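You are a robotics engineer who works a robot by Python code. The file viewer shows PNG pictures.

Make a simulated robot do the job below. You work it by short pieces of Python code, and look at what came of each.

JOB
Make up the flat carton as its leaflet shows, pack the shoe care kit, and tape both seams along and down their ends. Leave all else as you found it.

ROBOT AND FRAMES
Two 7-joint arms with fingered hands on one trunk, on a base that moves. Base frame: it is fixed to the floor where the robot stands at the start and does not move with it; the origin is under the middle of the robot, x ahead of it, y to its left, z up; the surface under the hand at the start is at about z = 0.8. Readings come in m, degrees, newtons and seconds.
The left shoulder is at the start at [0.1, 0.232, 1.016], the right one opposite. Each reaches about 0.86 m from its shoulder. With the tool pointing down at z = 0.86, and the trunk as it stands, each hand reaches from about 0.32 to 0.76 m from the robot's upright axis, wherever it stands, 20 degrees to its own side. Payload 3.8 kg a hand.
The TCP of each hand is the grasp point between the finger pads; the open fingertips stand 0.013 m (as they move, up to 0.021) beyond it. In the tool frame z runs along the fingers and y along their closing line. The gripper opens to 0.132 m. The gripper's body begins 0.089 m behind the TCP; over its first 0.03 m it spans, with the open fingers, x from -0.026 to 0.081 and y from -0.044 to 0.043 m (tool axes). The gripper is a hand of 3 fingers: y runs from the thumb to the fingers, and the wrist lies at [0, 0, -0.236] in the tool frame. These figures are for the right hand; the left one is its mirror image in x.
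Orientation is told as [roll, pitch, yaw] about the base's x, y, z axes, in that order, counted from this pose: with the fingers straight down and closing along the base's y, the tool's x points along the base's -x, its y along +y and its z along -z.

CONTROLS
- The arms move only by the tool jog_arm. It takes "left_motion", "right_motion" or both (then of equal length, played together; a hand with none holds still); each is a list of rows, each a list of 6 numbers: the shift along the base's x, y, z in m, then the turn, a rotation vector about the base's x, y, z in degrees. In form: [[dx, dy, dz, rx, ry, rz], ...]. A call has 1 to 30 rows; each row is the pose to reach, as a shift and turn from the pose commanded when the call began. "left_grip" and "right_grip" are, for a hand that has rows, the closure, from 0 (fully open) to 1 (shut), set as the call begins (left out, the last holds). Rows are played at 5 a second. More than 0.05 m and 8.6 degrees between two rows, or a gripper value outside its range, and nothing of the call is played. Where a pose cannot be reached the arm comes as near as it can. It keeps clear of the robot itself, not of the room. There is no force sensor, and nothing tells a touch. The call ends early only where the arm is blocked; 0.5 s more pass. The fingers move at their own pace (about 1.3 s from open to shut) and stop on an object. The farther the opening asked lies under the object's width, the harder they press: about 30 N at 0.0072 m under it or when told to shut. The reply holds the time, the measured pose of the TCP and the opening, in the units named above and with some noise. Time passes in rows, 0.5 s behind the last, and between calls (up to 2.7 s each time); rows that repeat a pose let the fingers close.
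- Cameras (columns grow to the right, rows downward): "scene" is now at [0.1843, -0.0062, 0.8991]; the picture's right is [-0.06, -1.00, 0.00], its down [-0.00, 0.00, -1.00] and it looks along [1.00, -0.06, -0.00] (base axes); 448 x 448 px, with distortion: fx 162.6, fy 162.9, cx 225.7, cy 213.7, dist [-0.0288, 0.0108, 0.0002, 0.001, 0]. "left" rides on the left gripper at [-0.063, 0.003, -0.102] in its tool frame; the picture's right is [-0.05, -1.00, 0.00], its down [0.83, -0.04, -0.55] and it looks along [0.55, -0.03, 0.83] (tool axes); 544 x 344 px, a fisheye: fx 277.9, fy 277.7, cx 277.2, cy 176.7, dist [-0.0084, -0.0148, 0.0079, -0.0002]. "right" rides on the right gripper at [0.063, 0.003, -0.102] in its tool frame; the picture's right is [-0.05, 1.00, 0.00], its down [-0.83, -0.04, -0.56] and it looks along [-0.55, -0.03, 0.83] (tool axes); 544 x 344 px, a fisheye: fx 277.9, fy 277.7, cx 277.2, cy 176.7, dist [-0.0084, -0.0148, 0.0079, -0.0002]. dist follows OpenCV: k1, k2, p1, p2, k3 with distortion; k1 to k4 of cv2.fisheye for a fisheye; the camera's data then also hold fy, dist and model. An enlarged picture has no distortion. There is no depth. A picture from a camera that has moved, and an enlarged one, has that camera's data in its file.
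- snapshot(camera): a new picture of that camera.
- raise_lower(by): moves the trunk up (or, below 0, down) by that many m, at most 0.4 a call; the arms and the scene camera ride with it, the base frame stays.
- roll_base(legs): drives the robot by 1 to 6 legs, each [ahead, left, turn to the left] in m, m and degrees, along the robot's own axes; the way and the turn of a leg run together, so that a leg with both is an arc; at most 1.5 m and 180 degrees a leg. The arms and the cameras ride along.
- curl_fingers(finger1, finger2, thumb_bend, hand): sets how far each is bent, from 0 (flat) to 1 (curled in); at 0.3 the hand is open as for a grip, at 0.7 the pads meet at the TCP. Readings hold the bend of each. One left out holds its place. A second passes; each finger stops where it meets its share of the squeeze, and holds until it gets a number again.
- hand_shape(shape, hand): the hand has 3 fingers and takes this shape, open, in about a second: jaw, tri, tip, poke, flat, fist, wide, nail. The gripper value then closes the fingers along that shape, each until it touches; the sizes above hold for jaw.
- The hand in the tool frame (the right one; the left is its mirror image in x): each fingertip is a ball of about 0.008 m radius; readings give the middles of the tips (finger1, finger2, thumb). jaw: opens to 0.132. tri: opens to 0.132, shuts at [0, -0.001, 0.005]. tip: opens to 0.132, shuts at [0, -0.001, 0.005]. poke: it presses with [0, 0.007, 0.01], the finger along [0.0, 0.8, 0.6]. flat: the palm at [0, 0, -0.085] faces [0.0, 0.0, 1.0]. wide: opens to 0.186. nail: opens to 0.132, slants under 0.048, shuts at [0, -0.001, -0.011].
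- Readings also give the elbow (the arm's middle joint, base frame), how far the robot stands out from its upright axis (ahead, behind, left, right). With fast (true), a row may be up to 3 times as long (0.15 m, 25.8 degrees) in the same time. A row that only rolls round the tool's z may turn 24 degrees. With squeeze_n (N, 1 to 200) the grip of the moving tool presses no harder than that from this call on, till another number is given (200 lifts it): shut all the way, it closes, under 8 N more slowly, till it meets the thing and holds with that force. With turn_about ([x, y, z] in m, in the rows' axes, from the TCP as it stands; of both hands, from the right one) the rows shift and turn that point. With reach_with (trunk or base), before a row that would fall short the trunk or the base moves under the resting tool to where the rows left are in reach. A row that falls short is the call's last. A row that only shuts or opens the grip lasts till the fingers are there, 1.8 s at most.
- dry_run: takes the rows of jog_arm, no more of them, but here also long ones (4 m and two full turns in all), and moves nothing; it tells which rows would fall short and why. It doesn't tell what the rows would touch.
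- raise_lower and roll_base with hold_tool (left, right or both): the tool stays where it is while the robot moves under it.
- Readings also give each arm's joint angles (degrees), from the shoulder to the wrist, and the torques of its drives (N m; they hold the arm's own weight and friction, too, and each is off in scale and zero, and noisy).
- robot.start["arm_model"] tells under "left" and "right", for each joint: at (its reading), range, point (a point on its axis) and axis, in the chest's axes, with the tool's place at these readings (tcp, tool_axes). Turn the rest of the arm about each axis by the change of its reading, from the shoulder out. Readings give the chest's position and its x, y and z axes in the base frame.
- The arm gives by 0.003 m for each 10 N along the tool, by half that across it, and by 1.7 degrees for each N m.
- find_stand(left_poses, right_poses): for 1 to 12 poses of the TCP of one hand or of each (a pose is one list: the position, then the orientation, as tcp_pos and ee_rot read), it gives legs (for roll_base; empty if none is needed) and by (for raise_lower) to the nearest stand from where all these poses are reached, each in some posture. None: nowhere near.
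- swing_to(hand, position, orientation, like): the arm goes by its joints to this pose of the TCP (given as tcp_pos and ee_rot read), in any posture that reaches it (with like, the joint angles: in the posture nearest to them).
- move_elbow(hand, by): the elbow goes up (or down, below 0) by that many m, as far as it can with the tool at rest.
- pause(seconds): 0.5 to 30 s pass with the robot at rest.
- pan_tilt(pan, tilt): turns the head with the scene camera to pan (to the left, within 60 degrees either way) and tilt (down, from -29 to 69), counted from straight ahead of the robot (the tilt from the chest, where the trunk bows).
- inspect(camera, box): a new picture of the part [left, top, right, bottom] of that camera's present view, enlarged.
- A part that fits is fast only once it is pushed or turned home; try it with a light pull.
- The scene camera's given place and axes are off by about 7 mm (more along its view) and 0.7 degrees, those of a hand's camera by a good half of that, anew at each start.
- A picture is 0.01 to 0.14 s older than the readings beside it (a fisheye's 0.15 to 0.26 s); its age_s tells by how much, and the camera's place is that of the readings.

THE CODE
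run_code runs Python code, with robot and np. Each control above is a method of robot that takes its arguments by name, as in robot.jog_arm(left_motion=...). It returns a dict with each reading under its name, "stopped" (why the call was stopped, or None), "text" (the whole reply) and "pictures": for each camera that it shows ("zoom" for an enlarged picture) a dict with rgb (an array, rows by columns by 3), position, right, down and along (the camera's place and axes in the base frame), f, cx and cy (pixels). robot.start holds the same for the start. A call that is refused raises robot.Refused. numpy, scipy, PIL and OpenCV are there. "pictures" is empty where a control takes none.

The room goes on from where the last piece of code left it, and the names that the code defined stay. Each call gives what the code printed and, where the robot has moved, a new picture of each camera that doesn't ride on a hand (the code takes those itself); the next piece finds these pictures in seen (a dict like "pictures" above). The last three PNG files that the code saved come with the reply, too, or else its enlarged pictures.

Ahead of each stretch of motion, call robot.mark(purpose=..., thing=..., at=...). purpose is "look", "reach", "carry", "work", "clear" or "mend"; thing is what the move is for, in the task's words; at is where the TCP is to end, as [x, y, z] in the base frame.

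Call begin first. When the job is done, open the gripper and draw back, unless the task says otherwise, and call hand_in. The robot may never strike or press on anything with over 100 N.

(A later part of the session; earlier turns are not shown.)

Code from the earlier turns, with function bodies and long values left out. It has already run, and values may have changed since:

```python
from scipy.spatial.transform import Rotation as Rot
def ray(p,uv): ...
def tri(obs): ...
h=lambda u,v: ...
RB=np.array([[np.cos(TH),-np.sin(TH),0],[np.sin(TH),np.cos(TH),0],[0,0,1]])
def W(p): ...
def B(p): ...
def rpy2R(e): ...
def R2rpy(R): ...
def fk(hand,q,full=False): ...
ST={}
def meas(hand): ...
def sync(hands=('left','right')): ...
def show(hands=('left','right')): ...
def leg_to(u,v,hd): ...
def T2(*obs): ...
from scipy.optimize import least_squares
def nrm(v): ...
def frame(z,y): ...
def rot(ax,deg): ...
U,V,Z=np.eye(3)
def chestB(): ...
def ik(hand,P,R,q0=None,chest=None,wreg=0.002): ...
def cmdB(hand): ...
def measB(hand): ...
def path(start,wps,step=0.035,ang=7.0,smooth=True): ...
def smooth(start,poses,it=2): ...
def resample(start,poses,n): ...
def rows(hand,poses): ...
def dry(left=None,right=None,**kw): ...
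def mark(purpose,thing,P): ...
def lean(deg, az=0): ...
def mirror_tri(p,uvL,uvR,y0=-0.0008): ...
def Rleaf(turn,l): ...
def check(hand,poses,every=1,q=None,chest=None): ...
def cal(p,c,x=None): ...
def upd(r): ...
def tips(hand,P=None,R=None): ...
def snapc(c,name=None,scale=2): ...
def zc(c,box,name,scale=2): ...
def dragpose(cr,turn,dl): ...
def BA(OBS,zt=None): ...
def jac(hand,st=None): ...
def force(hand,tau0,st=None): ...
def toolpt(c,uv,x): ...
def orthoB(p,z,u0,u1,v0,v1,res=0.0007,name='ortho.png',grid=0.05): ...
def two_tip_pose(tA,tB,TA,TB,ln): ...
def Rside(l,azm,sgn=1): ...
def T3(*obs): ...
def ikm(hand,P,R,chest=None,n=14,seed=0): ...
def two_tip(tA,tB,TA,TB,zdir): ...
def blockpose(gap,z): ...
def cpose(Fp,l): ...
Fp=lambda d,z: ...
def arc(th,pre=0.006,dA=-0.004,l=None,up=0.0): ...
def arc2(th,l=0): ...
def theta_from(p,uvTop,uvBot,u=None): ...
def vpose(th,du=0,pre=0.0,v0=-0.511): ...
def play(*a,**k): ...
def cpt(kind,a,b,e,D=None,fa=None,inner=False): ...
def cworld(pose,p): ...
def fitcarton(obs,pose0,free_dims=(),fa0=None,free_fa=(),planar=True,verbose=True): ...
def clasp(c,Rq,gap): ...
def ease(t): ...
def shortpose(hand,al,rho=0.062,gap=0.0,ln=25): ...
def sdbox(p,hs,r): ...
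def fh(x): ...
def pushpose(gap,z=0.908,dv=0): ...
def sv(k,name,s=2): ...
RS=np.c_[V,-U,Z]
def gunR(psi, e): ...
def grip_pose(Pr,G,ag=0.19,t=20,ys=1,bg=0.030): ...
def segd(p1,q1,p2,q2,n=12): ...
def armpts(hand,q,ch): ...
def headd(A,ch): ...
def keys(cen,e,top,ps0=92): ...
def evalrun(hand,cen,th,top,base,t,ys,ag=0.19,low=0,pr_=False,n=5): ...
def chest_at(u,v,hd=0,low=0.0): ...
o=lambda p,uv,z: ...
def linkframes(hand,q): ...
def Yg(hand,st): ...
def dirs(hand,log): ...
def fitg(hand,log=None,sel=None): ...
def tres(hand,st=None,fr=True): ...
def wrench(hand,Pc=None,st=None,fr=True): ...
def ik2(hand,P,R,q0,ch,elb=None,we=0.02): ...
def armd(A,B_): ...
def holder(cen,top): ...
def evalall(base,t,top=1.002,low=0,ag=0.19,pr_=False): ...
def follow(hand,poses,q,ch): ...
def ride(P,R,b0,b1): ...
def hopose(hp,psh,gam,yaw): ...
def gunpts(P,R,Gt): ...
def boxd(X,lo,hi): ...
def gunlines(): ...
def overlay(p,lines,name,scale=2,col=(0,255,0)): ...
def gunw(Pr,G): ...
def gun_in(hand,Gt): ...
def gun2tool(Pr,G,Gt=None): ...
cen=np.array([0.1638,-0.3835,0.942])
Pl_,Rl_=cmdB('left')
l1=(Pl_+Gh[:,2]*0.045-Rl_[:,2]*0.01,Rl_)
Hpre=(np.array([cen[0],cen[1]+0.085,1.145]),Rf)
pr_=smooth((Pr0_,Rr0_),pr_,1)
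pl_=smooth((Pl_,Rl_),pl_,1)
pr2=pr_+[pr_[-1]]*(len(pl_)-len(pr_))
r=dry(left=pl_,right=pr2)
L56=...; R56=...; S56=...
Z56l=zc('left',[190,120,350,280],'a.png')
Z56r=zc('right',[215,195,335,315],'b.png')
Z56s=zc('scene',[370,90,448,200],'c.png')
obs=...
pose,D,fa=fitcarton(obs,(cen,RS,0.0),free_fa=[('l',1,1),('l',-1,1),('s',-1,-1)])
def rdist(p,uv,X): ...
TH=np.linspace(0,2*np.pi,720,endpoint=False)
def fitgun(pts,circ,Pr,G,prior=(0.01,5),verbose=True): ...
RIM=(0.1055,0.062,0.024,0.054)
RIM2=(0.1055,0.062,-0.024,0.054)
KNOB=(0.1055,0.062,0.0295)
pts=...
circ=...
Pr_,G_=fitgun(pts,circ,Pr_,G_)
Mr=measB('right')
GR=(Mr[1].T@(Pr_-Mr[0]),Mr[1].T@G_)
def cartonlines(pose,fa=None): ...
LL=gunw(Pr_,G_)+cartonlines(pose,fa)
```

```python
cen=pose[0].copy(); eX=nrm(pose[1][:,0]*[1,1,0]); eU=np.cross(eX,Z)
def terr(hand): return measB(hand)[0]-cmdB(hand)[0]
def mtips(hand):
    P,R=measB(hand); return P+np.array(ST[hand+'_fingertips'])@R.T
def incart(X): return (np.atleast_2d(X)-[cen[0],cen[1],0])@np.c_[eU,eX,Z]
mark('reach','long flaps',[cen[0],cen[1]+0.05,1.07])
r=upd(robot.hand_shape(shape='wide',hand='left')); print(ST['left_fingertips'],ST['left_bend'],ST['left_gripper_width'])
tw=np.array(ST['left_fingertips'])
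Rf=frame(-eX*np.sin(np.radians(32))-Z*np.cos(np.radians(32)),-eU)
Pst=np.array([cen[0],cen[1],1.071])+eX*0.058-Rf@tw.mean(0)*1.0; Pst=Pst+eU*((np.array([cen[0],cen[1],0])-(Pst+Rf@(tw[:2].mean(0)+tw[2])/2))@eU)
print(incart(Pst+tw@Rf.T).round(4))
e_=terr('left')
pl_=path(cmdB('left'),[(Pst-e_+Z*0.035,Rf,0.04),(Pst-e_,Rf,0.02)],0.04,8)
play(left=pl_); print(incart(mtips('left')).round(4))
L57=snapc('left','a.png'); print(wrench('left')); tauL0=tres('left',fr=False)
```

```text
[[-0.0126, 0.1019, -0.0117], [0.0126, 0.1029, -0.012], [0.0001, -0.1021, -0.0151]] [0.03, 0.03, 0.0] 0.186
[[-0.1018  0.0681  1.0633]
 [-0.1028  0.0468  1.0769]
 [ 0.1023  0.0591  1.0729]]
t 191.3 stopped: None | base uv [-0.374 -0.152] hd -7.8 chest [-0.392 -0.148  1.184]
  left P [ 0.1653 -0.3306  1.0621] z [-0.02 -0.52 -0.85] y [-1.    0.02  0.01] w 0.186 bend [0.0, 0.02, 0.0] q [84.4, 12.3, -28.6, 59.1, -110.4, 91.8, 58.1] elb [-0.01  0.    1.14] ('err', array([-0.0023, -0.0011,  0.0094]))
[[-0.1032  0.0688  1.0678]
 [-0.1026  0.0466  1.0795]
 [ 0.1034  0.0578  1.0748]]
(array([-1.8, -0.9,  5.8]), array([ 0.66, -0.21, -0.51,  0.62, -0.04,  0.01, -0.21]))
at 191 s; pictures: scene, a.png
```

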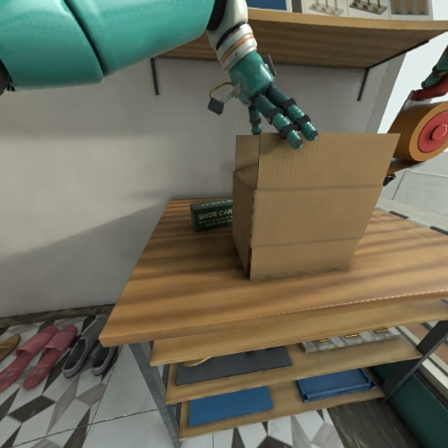

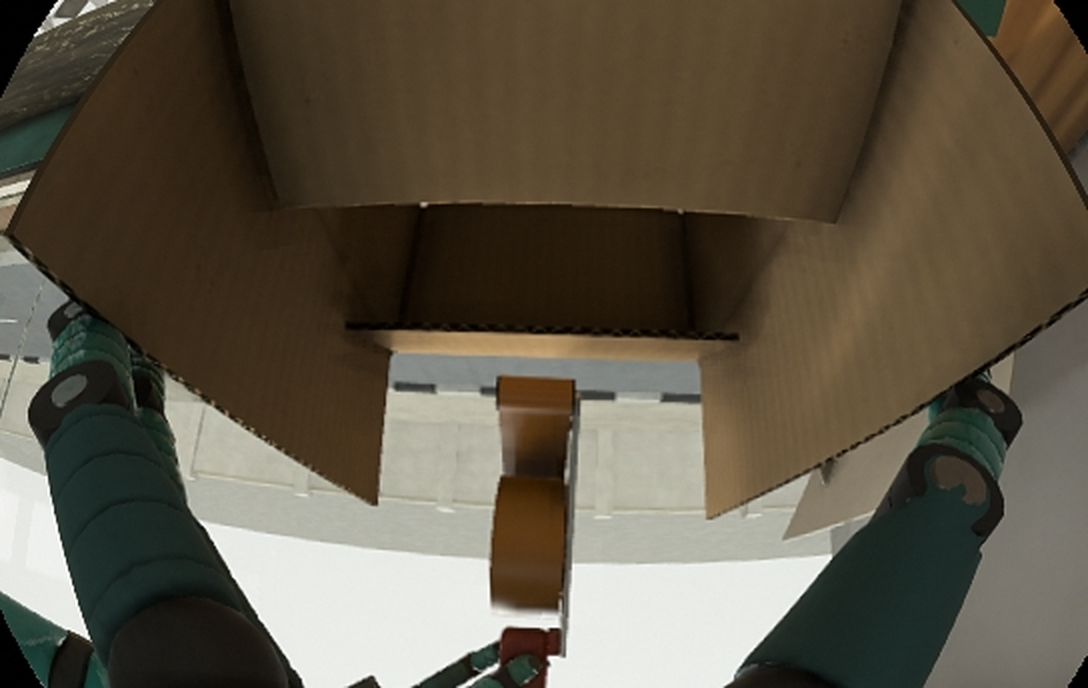

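```python
Pc_,Rc_=cmdB('left')
mark('work','long flaps',[cen[0],cen[1]+0.05,1.01])
Rf2=rot(eX,3.0)@Rf
print(incart(np.array([[-0.0125,0.04,0.005],[0.0125,0.04,0.005],[0,-0.04,0.005]])@Rf2.T+[cen[0],cen[1],0]).round(4))
play(left=[(Pc_,Rc_),(Pc_,Rc_),(Pc_-Z*0.002,rot(eX,1)@Rf),(Pc_-Z*0.006,rot(eX,2)@Rf),(Pc_-Z*0.011,Rf2),(Pc_-Z*0.016,Rf2)],lg=0.656)
print(incart(mtips('left')).round(4),wrench('left'))
L58=snapc('left','a.png'); S58=zc('scene',[200,60,448,308],'b.png')
```

```text
[[-0.0405  0.008  -0.0088]
 [-0.0398 -0.0133  0.0045]
 [ 0.0397 -0.0026 -0.0063]]
t 193.0 stopped: None | base uv [-0.374 -0.152] hd -7.8 chest [-0.392 -0.148  1.184]
  left P [ 0.1651 -0.3309  1.0539] z [-0.04 -0.52 -0.85] y [-1.    0.02  0.03] w 0.18 bend [0.01, 0.16, 0.0] q [84.3, 11.8, -28.7, 57.2, -109.8, 91.5, 57.3] elb [-0.01 -0.    1.14] ('err', array([-0.0025, -0.0014,  0.0172]))
[[-0.1029  0.0672  1.0621]
 [-0.0889  0.0433  1.0667]
 [ 0.1016  0.0574  1.0632]] (array([ 2.1,  2.7, 25.3]), array([-2.99,  1.92,  0.9 , -0.53,  0.12, -0.06,  0.07]))
at 193 s; pictures: scene, a.png, b.png
```

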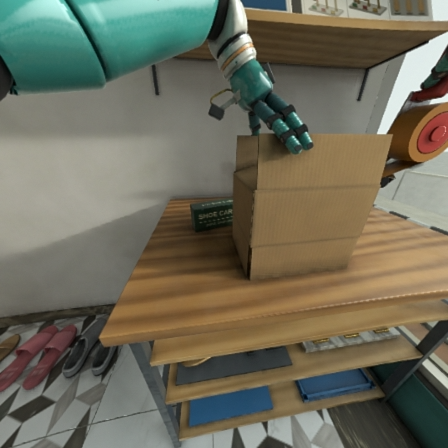

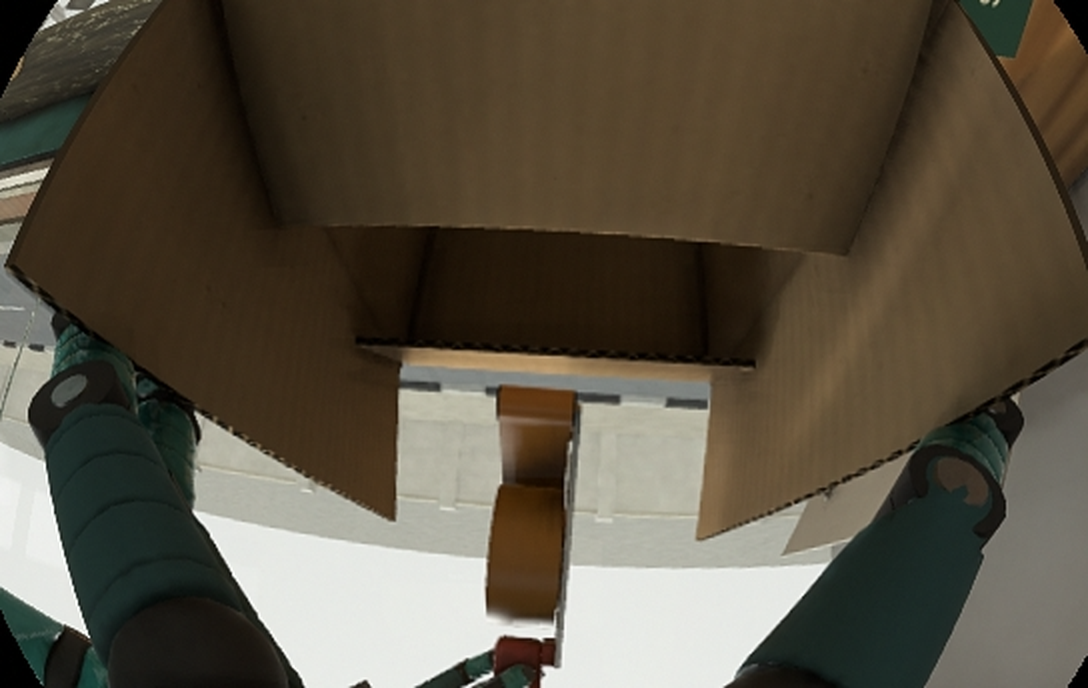

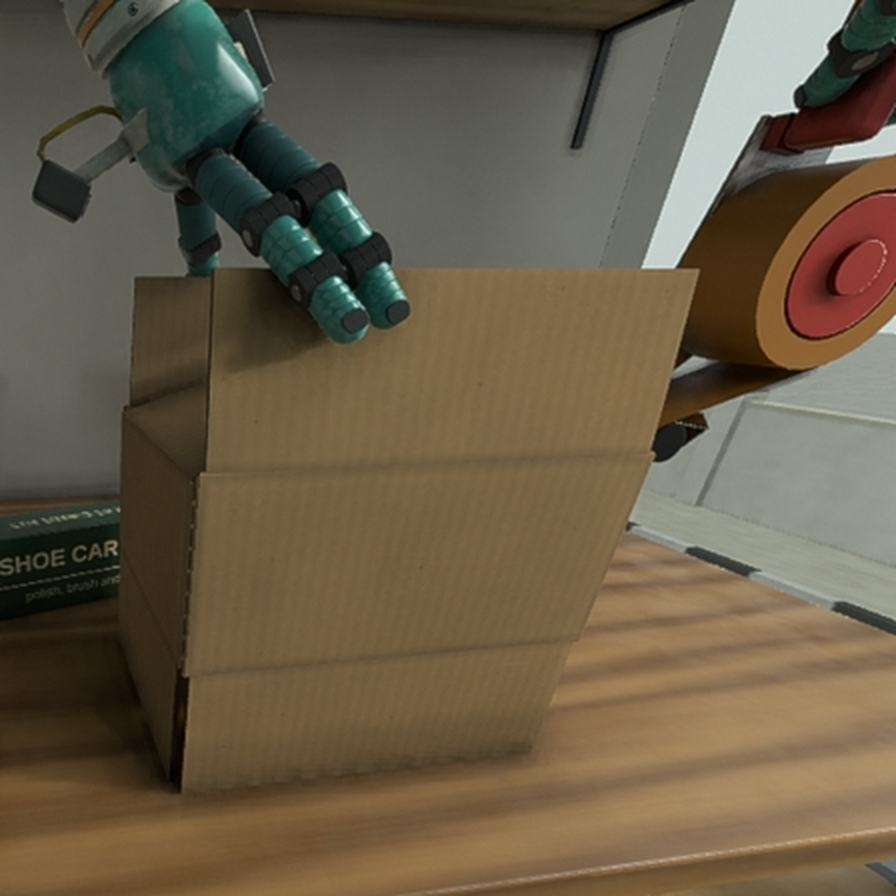

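```python
Pc_,Rc_=cmdB('left')
mark('mend','long flaps',Pc_+Z*0.018)
play(left=[(Pc_+Z*0.008,Rc_),(Pc_+Z*0.013,Rc_),(Pc_+Z*0.018,Rc_),(Pc_+Z*0.018,Rc_)])
print(incart(mtips('left')).round(4),wrench('left'))
L59=snapc('left','a.png'); S59=zc('scene',[200,60,448,308],'b.png')
```

```text
t 194.3 stopped: None | base uv [-0.374 -0.152] hd -7.8 chest [-0.391 -0.149  1.183]
  left P [ 0.1651 -0.3299  1.0614] z [-0.05 -0.53 -0.85] y [-1.    0.02  0.05] w 0.1742 bend [0.07, 0.17, 0.0] q [85.3, 12.0, -28.3, 56.3, -108.8, 92.3, 57.6] elb [-0.01 -0.01  1.14] ('err', array([-0.0025, -0.0004,  0.0067]))
[[-0.097   0.0668  1.0676]
 [-0.0867  0.0429  1.0752]
 [ 0.0977  0.0561  1.0664]] (array([0.7, 0.7, 0.7]), array([ 0.  ,  0.13, -0.31,  0.62, -0.02,  0.  , -0.08]))
at 194 s; pictures: scene, a.png, b.png
```

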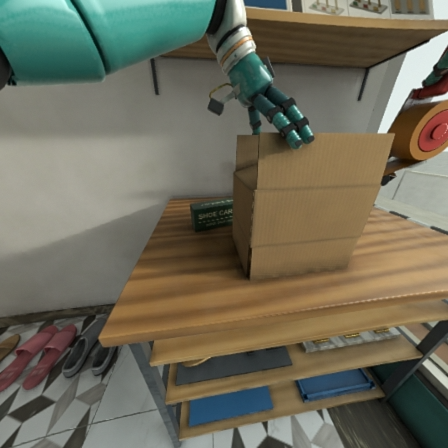

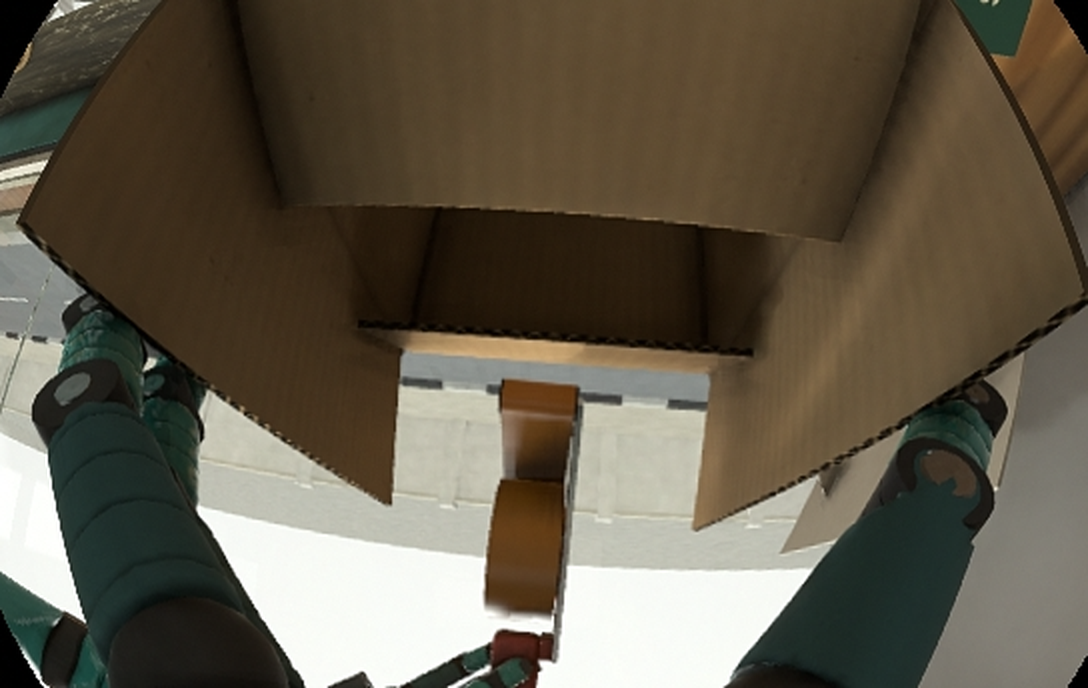

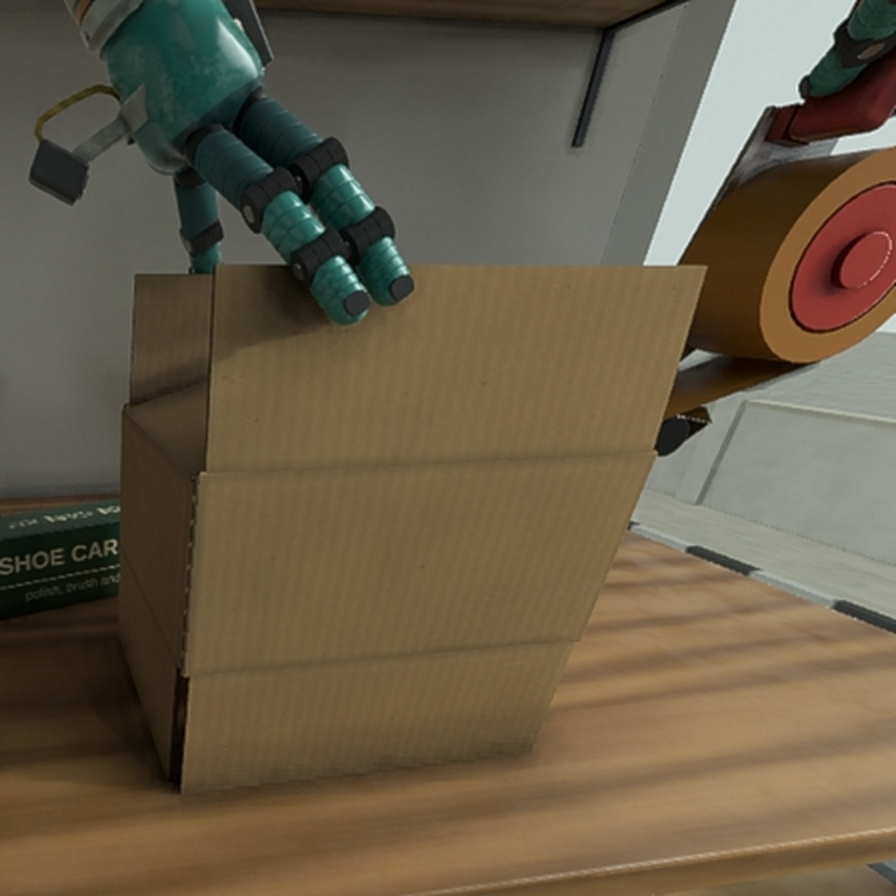

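```python
Z59a=zc('left',[150,130,270,270],'a.png'); Z59b=zc('left',[310,130,430,280],'b.png')
obs=[(L59,(19,222),('l',1,1,2)),(L59,(388,504),('l',1,-1,2)),(L59,(699,529),('l',-1,-1,2)),(L59,(358,324),('s',-1,1,2)),(L59,(753,353),('s',-1,-1,2)),(L59,(283,205),('s',1,1,2)),(L59,(840,240),('s',1,-1,2)),
 (S59,(216,266),('l',1,1,2)),(S59,(706,266),('l',1,-1,2)),(S59,(201,473),('l',1,1,1)),(S59,(657,451),('l',1,-1,1)),(S59,(186,676),('l',1,1,-1)),(S59,(580,640),('l',1,-1,-1)),(S59,(182,793),('l',1,1,-2)),(S59,(531,757),('l',1,-1,-2)),(S59,(134,274),('l',-1,1,2,1))]
pose2,D2,fa2=fitcarton(obs,pose,fa0={('s',1,1):72,('s',-1,1):72},free_fa=[('l',1,1),('l',-1,1),('s',-1,1),('s',1,1),('l',1,-1)])
```

```text
c [ 0.1686 -0.3815  0.9414] rot [0.  0.  1.5] X [-0.011  1.     0.   ] shear -0.6 {} {('s', 1, 1): 74, ('s', -1, 1): 74, ('l', 1, 1): 6, ('l', -1, 1): 5, ('l', 1, -1): -1} res mm [0.4 0.8 0.1 0.4 0.2 1.  0.8 0.8 1.1 0.7 1.2 1.2 0.4 1.7 3.1 0.6]
at 194 s; pictures: a.png, b.png
```

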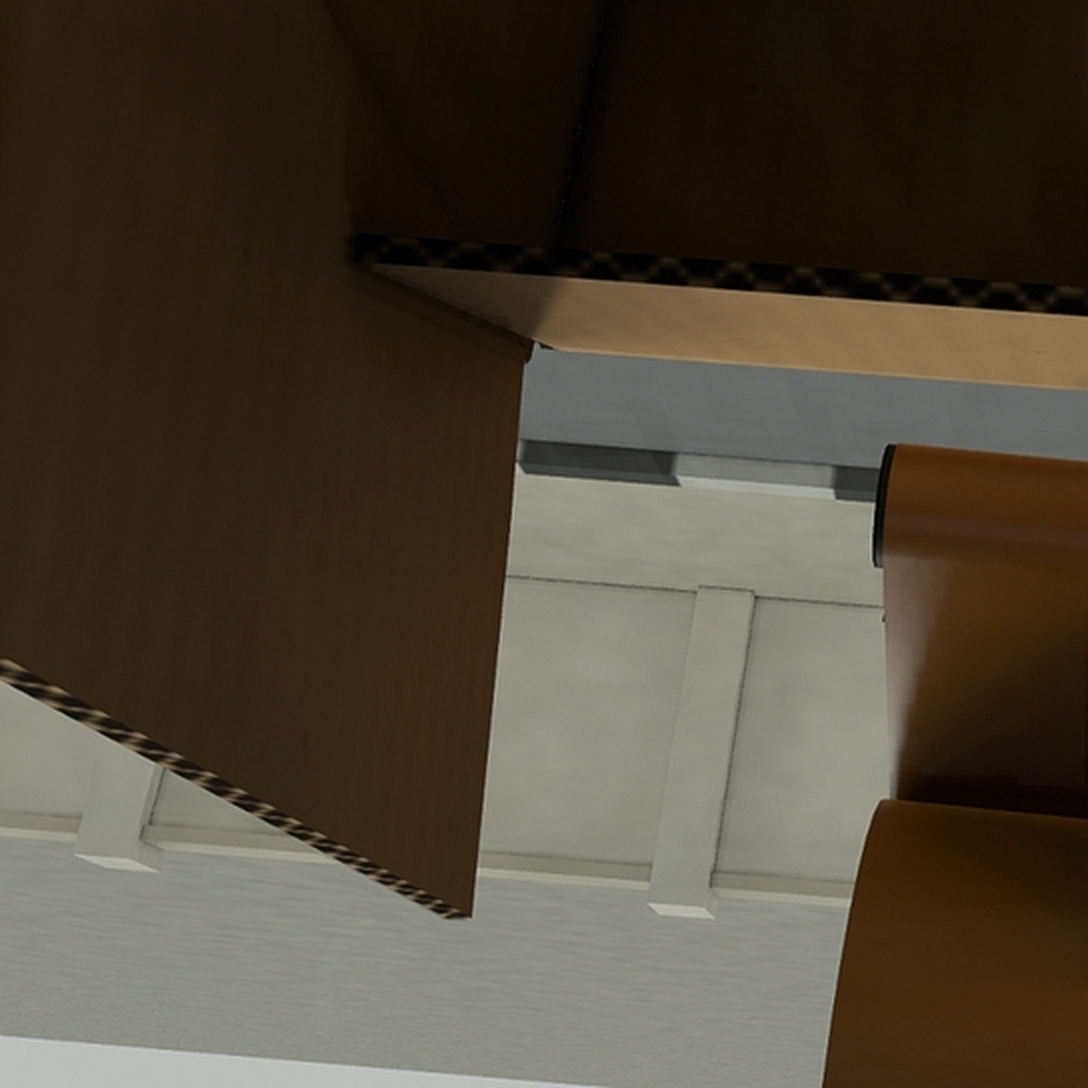

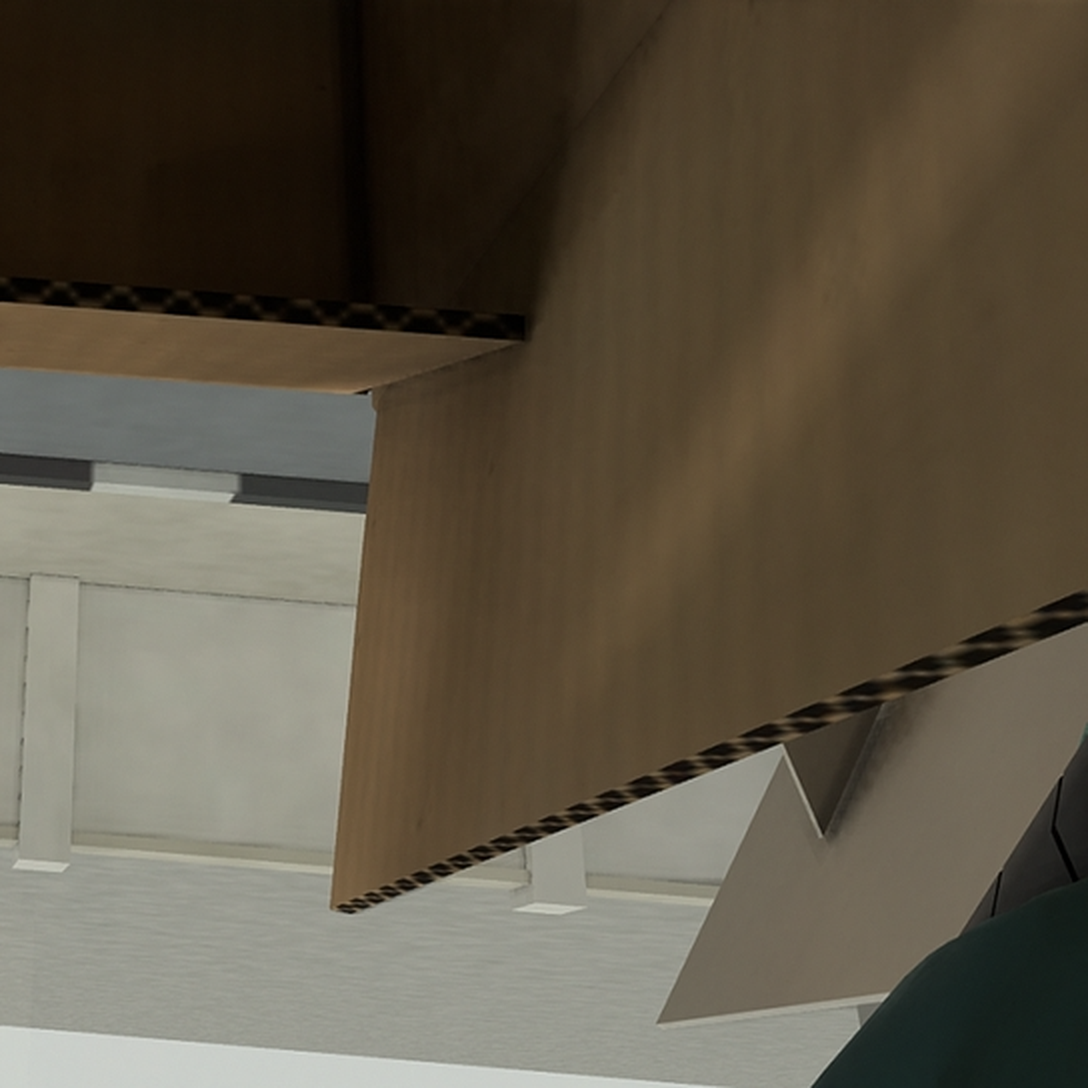

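```python
BT=(-0.374,-0.152,-7.8); cen_old=cen.copy()
for c_ in((0.165,-0.31),(0.14,-0.31),(0.14,-0.33),(0.125,-0.34)):
    cen=np.array([c_[0],c_[1],0.942])
    Pp=np.array([cen[0]+0.015,cen[1],0.945])
    out=[(l_,ik2('left',Pp,frame(lean(l_,0),V),[100,20,-60,60,-80,80,-30],chestB())) for l_ in(12,18)]
    print(c_,[(l_,s['q'],s['ep']) for l_,s in out]); print('   ',evalall(BT,35)); print('   top',evalall(BT,35,top=0.917))
cen=pose2[0].copy()
```

```text
(0.165, -0.31) [(12, array([103.,   9., -87.,  46., -89.,  77., -23.]), 0.0), (18, array([103.,  12., -88.,  56., -95.,  74., -15.]), 0.0)]
    {'mR': 12, 'headR': np.float64(0.04), 'mL': [(57, 73), (61, 79), (58, 65)], 'd1': np.float64(0.172), 'd3': [0.245, 0.222, 0.157, 0.073, 0.132]}
   top {'mR': 7, 'headR': np.float64(-0.011), 'mL': [(55, 74), (60, 77), (59, 65)], 'd1': np.float64(0.172), 'd3': [0.169, 0.137, 0.073, -0.011, 0.048]}
(0.14, -0.31) [(12, array([104.,  12., -88.,  56., -89.,  76., -16.]), 0.0), (18, array([104.,  14., -89.,  64., -96.,  74.,  -9.]), 0.0)]
    {'mR': 12, 'headR': np.float64(0.054), 'mL': [(56, 80), (58, 86), (59, 73)], 'd1': np.float64(0.172), 'd3': [0.245, 0.222, 0.157, 0.073, 0.132]}
   top {'mR': 8, 'headR': np.float64(0.001), 'mL': [(54, 82), (58, 84), (60, 73)], 'd1': np.float64(0.172), 'd3': [0.169, 0.137, 0.073, -0.011, 0.048]}
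(0.14, -0.33) [(12, array([104.,   7., -87.,  49., -88.,  77., -19.]), 0.0), (18, array([105.,  10., -89.,  58., -95.,  75., -11.]), 0.0)]
    {'mR': 15, 'headR': np.float64(0.06), 'mL': [(56, 77), (60, 83), (57, 72)], 'd1': np.float64(0.172), 'd3': [0.245, 0.222, 0.157, 0.073, 0.132]}
   top {'mR': 10, 'headR': np.float64(0.016), 'mL': [(54, 79), (58, 81), (57, 72)], 'd1': np.float64(0.172), 'd3': [0.169, 0.137, 0.073, -0.011, 0.048]}
(0.125, -0.34) [(12, array([105.,   7., -88.,  51., -88.,  77., -16.]), 0.0), (18, array([106.,   9., -89.,  59., -95.,  75.,  -8.]), 0.0)]
    {'mR': 17, 'headR': np.float64(0.058), 'mL': [(56, 80), (58, 86), (31, 76)], 'd1': np.float64(0.172), 'd3': [0.245, 0.222, 0.076, 0.001, 0.132]}
   top {'mR': 11, 'headR': np.float64(0.013), 'mL': [(54, 81), (58, 84), (56, 76)], 'd1': np.float64(0.172), 'd3': [0.169, 0.137, 0.073, -0.011, 0.048]}
at 194 s; pictures: none, as the robot has not moved
```

```python
Pc_,Rc_=cmdB('left'); dv=np.array([0.145-cen[0],-0.33-cen[1],0])
mark('mend','carton',Pc_+dv)
play(left=[(Pc_+Z*0.004+dv*0.1,Rc_),(Pc_+Z*0.005+dv*0.4,Rc_),(Pc_+Z*0.005+dv*0.75,Rc_),(Pc_+Z*0.003+dv*0.97,Rc_),(Pc_+dv,Rc_)])
Pc_,Rc_=cmdB('left')
play(left=[(Pc_+Z*0.003,Rc_),(Pc_+Z*0.02,Rc_),(Pc_+Z*0.045,Rc_)],lg=0.0)
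L60=snapc('left','a.png'); S60=zc('scene',[170,60,418,308],'b.png')
```

```text
t 195.8 stopped: None | base uv [-0.374 -0.152] hd -7.8 chest [-0.392 -0.15   1.183]
  left P [ 0.1431 -0.2785  1.0643] z [-0.04 -0.53 -0.85] y [-1.    0.02  0.04] w 0.1707 bend [0.12, 0.2, 0.0] q [77.8, 19.2, -26.9, 73.8, -106.6, 96.9, 63.6] elb [-0.    0.05  1.11] ('err', array([-0.0009, -0.0005,  0.0096]))
t 196.9 stopped: None | base uv [-0.374 -0.152] hd -7.8 chest [-0.39  -0.149  1.184]
  left P [ 0.1429 -0.2794  1.1071] z [-0.05 -0.53 -0.85] y [-1.    0.02  0.05] w 0.1857 bend [0.02, 0.03, 0.0] q [82.7, 18.9, -24.5, 71.1, -105.1, 100.6, 65.0] elb [-0.    0.04  1.14] ('err', array([-0.0011, -0.0014,  0.0074]))
at 197 s; pictures: scene, a.png, b.png
```

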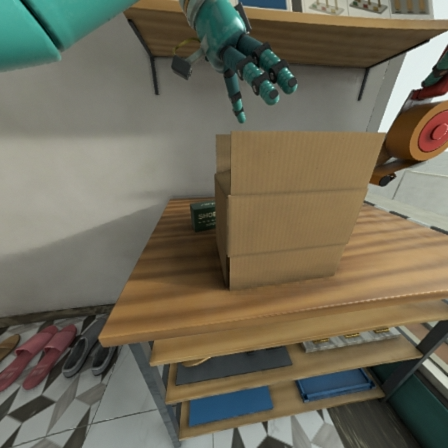

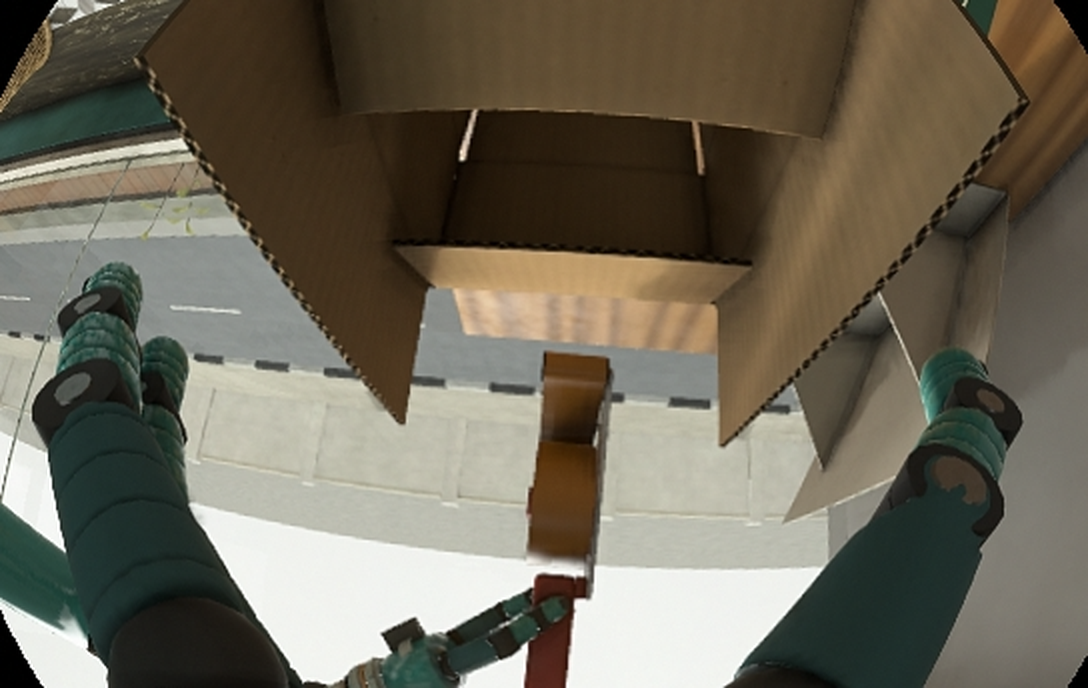

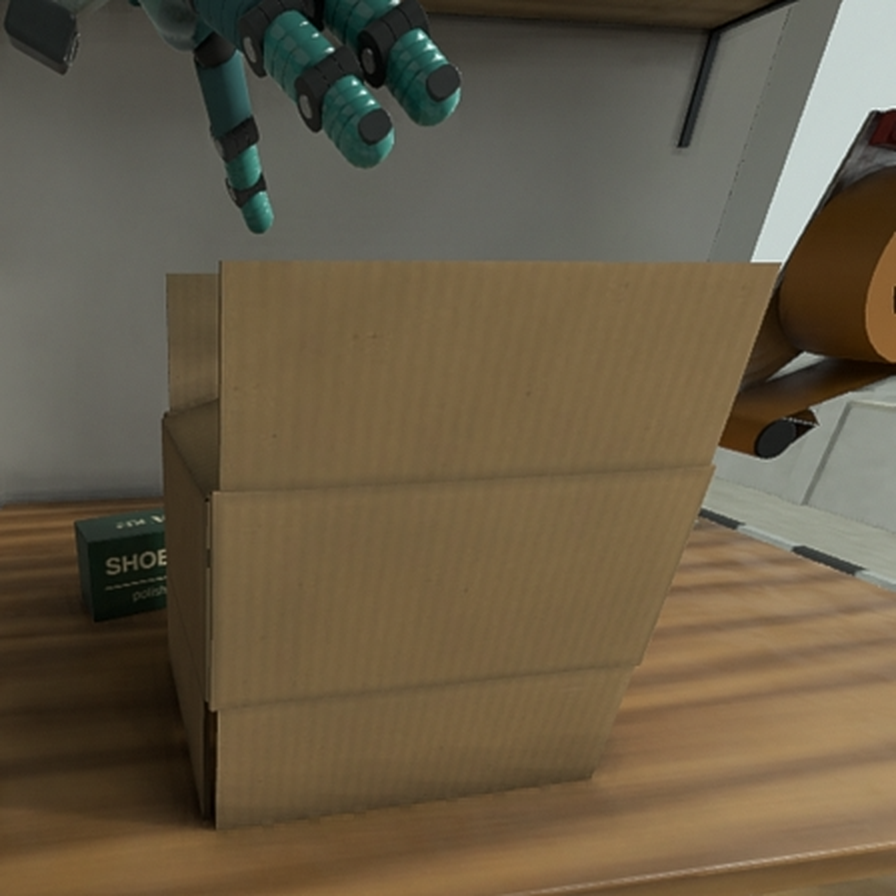

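```python
obs=[(L60,(136,58),('l',1,1,2)),(L60,(400,424),('l',1,-1,2)),(L60,(725,446),('l',-1,-1,2)),(L60,(1028,102),('l',-1,1,2)),(L60,(394,243),('s',-1,1,2)),(L60,(752,266),('s',-1,-1,2)),(L60,(342,112),('s',1,1,2)),(L60,(823,137),('s',1,-1,2)),
 (S60,(221,261),('l',1,1,2)),(S60,(782,263),('l',1,-1,2)),(S60,(214,491),('l',1,1,1)),(S60,(717,465),('l',1,-1,1)),(S60,(212,709),('l',1,1,-1)),(S60,(641,664),('l',1,-1,-1)),(S60,(217,829),('l',1,1,-2)),(S60,(591,779),('l',1,-1,-2)),(S60,(167,273),('l',-1,1,2,1))]
pose,D,fa=fitcarton(obs,(np.array([0.145,-0.33,0.942]),RS,0),fa0={('s',1,1):72,('s',-1,1):72},free_fa=[('l',1,1),('l',-1,1),('s',-1,1),('s',1,1),('l',1,-1)])
cen=pose[0].copy(); eX=nrm(pose[1][:,0]*[1,1,0]); eU=np.cross(eX,Z)
Rp_=frame(eU*np.sin(np.radians(14))-Z*np.cos(np.radians(14)),eX)
def presspose(zt): return (np.array([cen[0],cen[1],zt+0.0075])+eU*0.014,Rp_)
e_=terr('left')
pl_=path(cmdB('left'),[(presspose(1.11)[0]-e_,Rp_),(presspose(1.035)[0]-e_,Rp_,0.035)],0.04,8.4); pl_=smooth(cmdB('left'),pl_,1)
check('left',pl_+[presspose(0.935)],4); dry(left=pl_+[presspose(0.98),presspose(0.93)]);
```

```text
c [ 0.1485 -0.333   0.9411] rot [0.  0.  1.4] X [-0.025  1.     0.   ] shear -0.8 {} {('s', 1, 1): 75, ('s', -1, 1): 75, ('l', 1, 1): 1, ('l', -1, 1): 0, ('l', 1, -1): 1} res mm [0.2 1.3 1.8 1.  0.2 0.9 1.6 2.7 0.2 1.2 1.3 0.8 0.9 0.2 1.4 0.8 1. ]
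0 [ 0.146 -0.282  1.101] {'q': array([  85.,   18.,  -27.,   67., -105.,  101.,   56.]), 'ep': 0.0, 'er': 0.0, 'elb': array([0.  , 0.03, 1.15]), 'wr': array([ 0.16, -0.17,  1.31])}
4 [ 0.152 -0.3    1.104] {'q': array([  97.,   12.,  -35.,   49., -107.,  105.,   23.]), 'ep': 0.0, 'er': 0.0, 'elb': array([-0.01, -0.02,  1.21]), 'wr': array([ 0.16, -0.24,  1.33])}
8 [ 0.159 -0.318  1.108] {'q': array([ 107.,    6.,  -44.,   37., -111.,  104.,   -9.]), 'ep': 0.0, 'er': 0.0, 'elb': array([-0.03, -0.07,  1.25]), 'wr': array([ 0.14, -0.3 ,  1.34])}
12 [ 0.164 -0.331  1.085] {'q': array([ 106.,    4.,  -51.,   42., -116.,  101.,  -26.]), 'ep': 0.0, 'er': 0.0, 'elb': array([-0.04, -0.08,  1.24]), 'wr': array([ 0.11, -0.33,  1.31])}
15 [ 0.163 -0.333  0.942] {'q': array([  91.,    2.,  -58.,   47., -122.,   91.,  -22.]), 'ep': 0.0, 'er': 0.0, 'elb': array([-0.03, -0.07,  1.15]), 'wr': array([ 0.11, -0.33,  1.17])}
every row is in reach
left fingertips at the last pose, as now bent (base frame): [[0.523, -0.02, 0.958], [0.5, -0.023, 0.952], [0.541, -0.223, 0.959]]
at 197 s; pictures: scene
```

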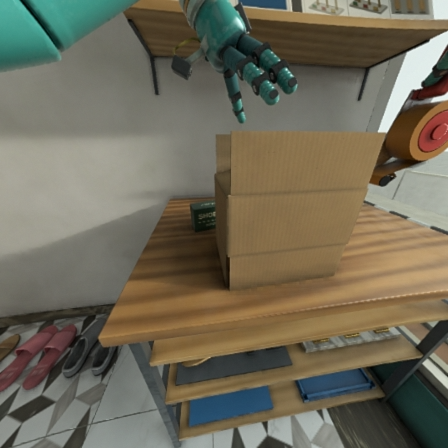

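```python
pl_=path(cmdB('left'),[(presspose(1.115)[0]-e_,Rp_),(presspose(1.02)[0]-e_,Rp_,0.035),(presspose(0.970)[0]-e_,Rp_,0.017)],0.04,8.4); pl_=smooth(cmdB('left'),pl_,1)
mark('work','short flaps',presspose(0.97)[0])
play(left=pl_,lg=0.333); t_press=ST['time_s']
print(incart(mtips('left')).round(4),wrench('left'))
L61=snapc('left','a.png'); S61=zc('scene',[170,60,418,308],'b.png')
```

```text
t 201.0 stopped: None | base uv [-0.374 -0.152] hd -7.8 chest [-0.39  -0.149  1.184]
  left P [ 0.1622 -0.3318  0.9808] z [ 0.25  0.01 -0.97] y [-0.02  1.    0.  ] w 0.124 bend [0.32, 0.32, 0.32] q [95.7, 4.3, -58.8, 49.0, -117.4, 92.8, -20.7] elb [-0.03 -0.07  1.18] ('err', array([-0.0014, -0.0006,  0.0107]))
[[ 0.0264  0.0713  0.9793]
 [ 0.0028  0.0718  0.9729]
 [ 0.0144 -0.0708  0.9769]] (array([ 0.2, -0. ,  7.1]), array([-1.14,  0.24,  0.25,  1.09, -0.05,  0.01, -0.  ]))
at 201 s; pictures: scene, a.png, b.png
```

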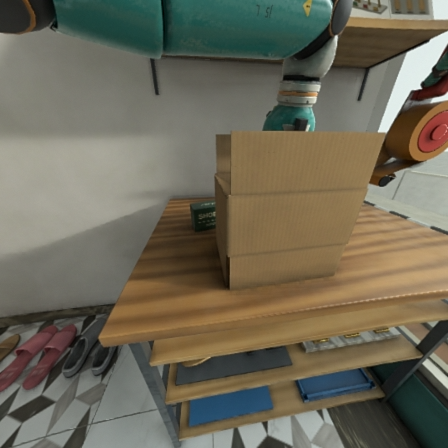

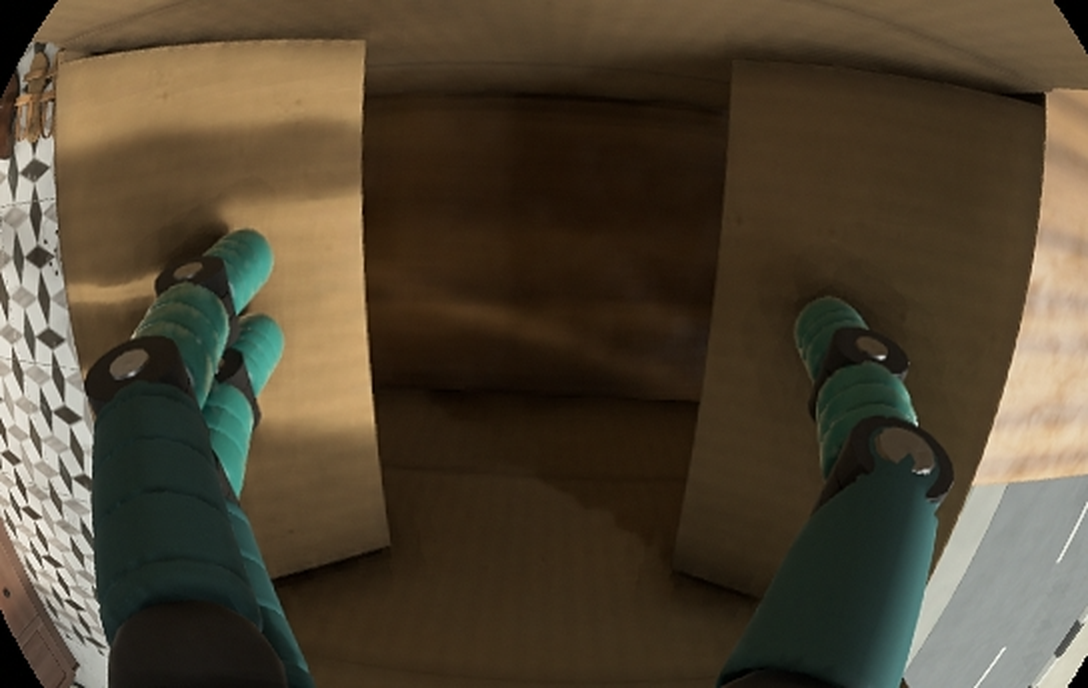

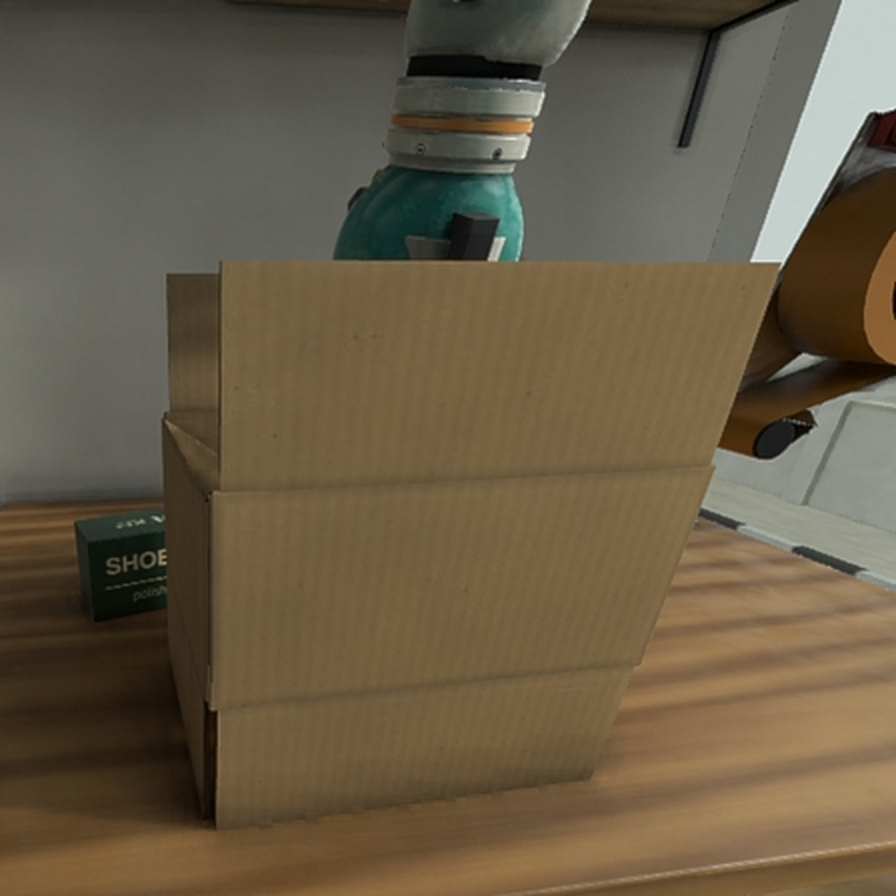

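```python
def flapang(p,uv,key,pose_=None):
    pose_=pose_ or pose; A_=np.arange(0,170,0.25)
    X=np.array([cworld(pose_,cpt(*key,fa={(key[0],key[1],int(np.sign(key[3]))):a_})) for a_ in A_]); e=np.linalg.norm(rdist(p,uv,X),axis=1); i=e.argmin(); return float(A_[i]),round(float(e[i])*1000,1)
print([flapang(L61,uv,k_) for uv,k_ in(((365,41),('s',1,-1,2)),((388,547),('s',1,1,2)),((732,60),('s',-1,-1,2)),((675,570),('s',-1,1,2)))])
r=upd(robot.pause(seconds=10)); show(['left']); print(wrench('left'))
L62=snapc('left','a.png'); R62=snapc('right','b.png')
```

```text
[(129.5, 1.3), (127.0, 2.0), (125.75, 3.5), (121.75, 1.1)]
t 211.1 stopped: None | base uv [-0.374 -0.152] hd -7.8 chest [-0.39  -0.149  1.184]
  left P [ 0.1599 -0.3324  0.9787] z [ 0.25  0.01 -0.97] y [-0.02  1.    0.  ] w 0.124 bend [0.32, 0.32, 0.32] q [95.4, 4.5, -58.8, 49.6, -117.5, 92.7, -20.4] elb [-0.02 -0.06  1.18] ('err', array([-0.0037, -0.0012,  0.0086]))
(array([ 0.3, -0.5,  3.9]), array([-0.83,  0.51,  0.05,  0.97, -0.03,  0.  , -0.04]))
at 211 s; pictures: scene, a.png, b.png
```

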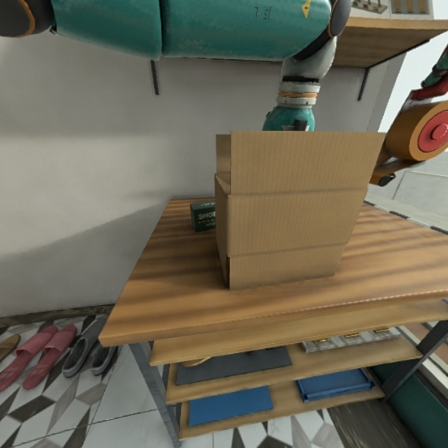

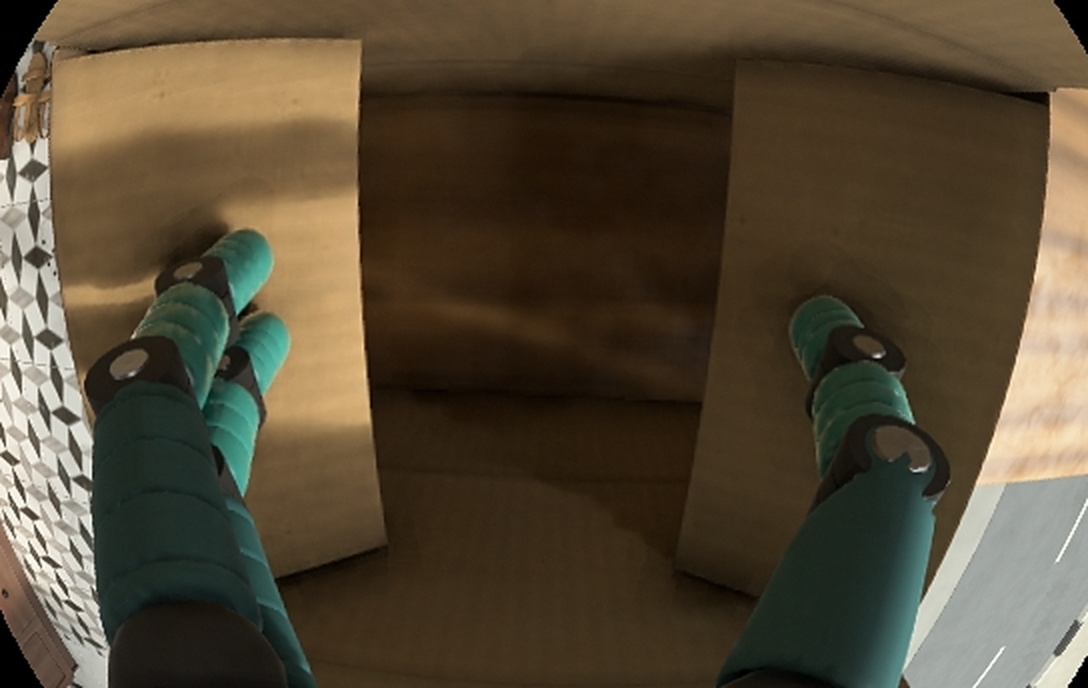

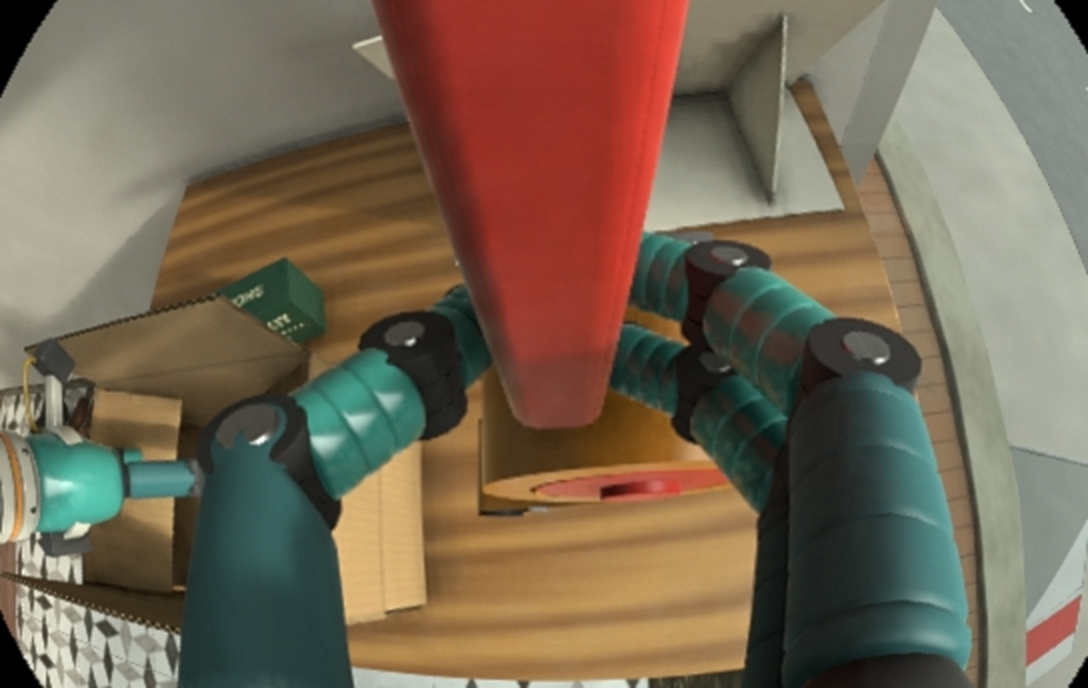

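```python
mark('clear','short flaps',presspose(1.03)[0])
play(left=path(cmdB('left'),[(presspose(1.028)[0]-e_,Rp_)],0.03,8))
L63=snapc('left','a.png')
```

```text
t 211.9 stopped: None | base uv [-0.374 -0.152] hd -7.8 chest [-0.39  -0.149  1.184]
  left P [ 0.1599 -0.3304  1.0341] z [ 0.24  0.01 -0.97] y [-0.02  1.    0.  ] w 0.1237 bend [0.32, 0.32, 0.32] q [100.8, 5.6, -56.7, 48.5, -114.3, 96.8, -21.5] elb [-0.03 -0.07  1.21] ('err', array([-0.0038,  0.0007,  0.006 ]))
at 212 s; pictures: scene, a.png
```

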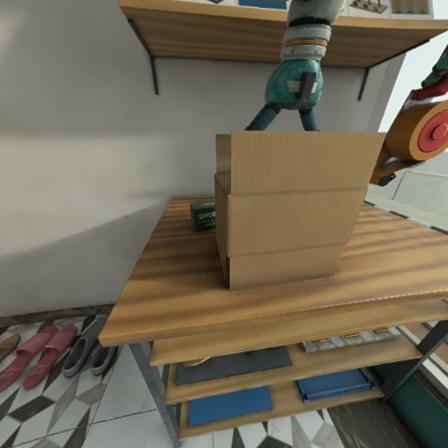

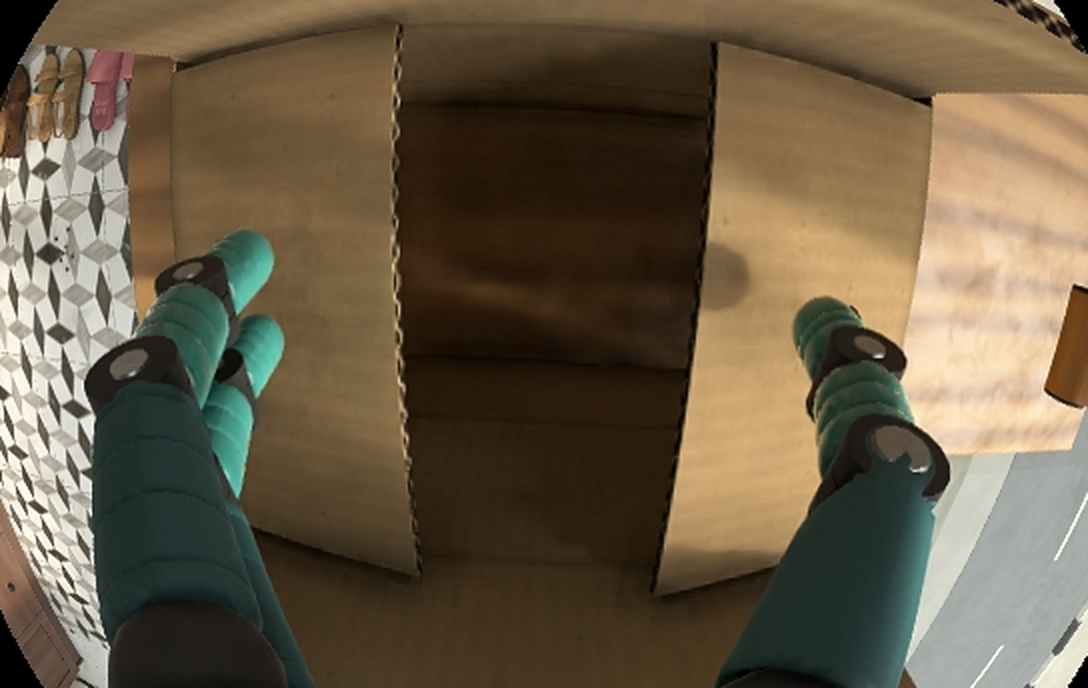

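```python
print([flapang(L63,uv,k_) for uv,k_ in(((395,24),('s',1,-1,2)),((415,576),('s',1,1,2)),((719,42),('s',-1,-1,2)),((660,596),('s',-1,1,2)))])
L63b=snapc('left','a.png'); print(np.abs(L63b['rgb'].astype(float)-L63['rgb']).mean())
```

```text
[(77.5, 2.5), (76.25, 1.3), (78.0, 2.7), (73.75, 0.7)]
2.5334462636798905
at 212 s; pictures: a.png
```

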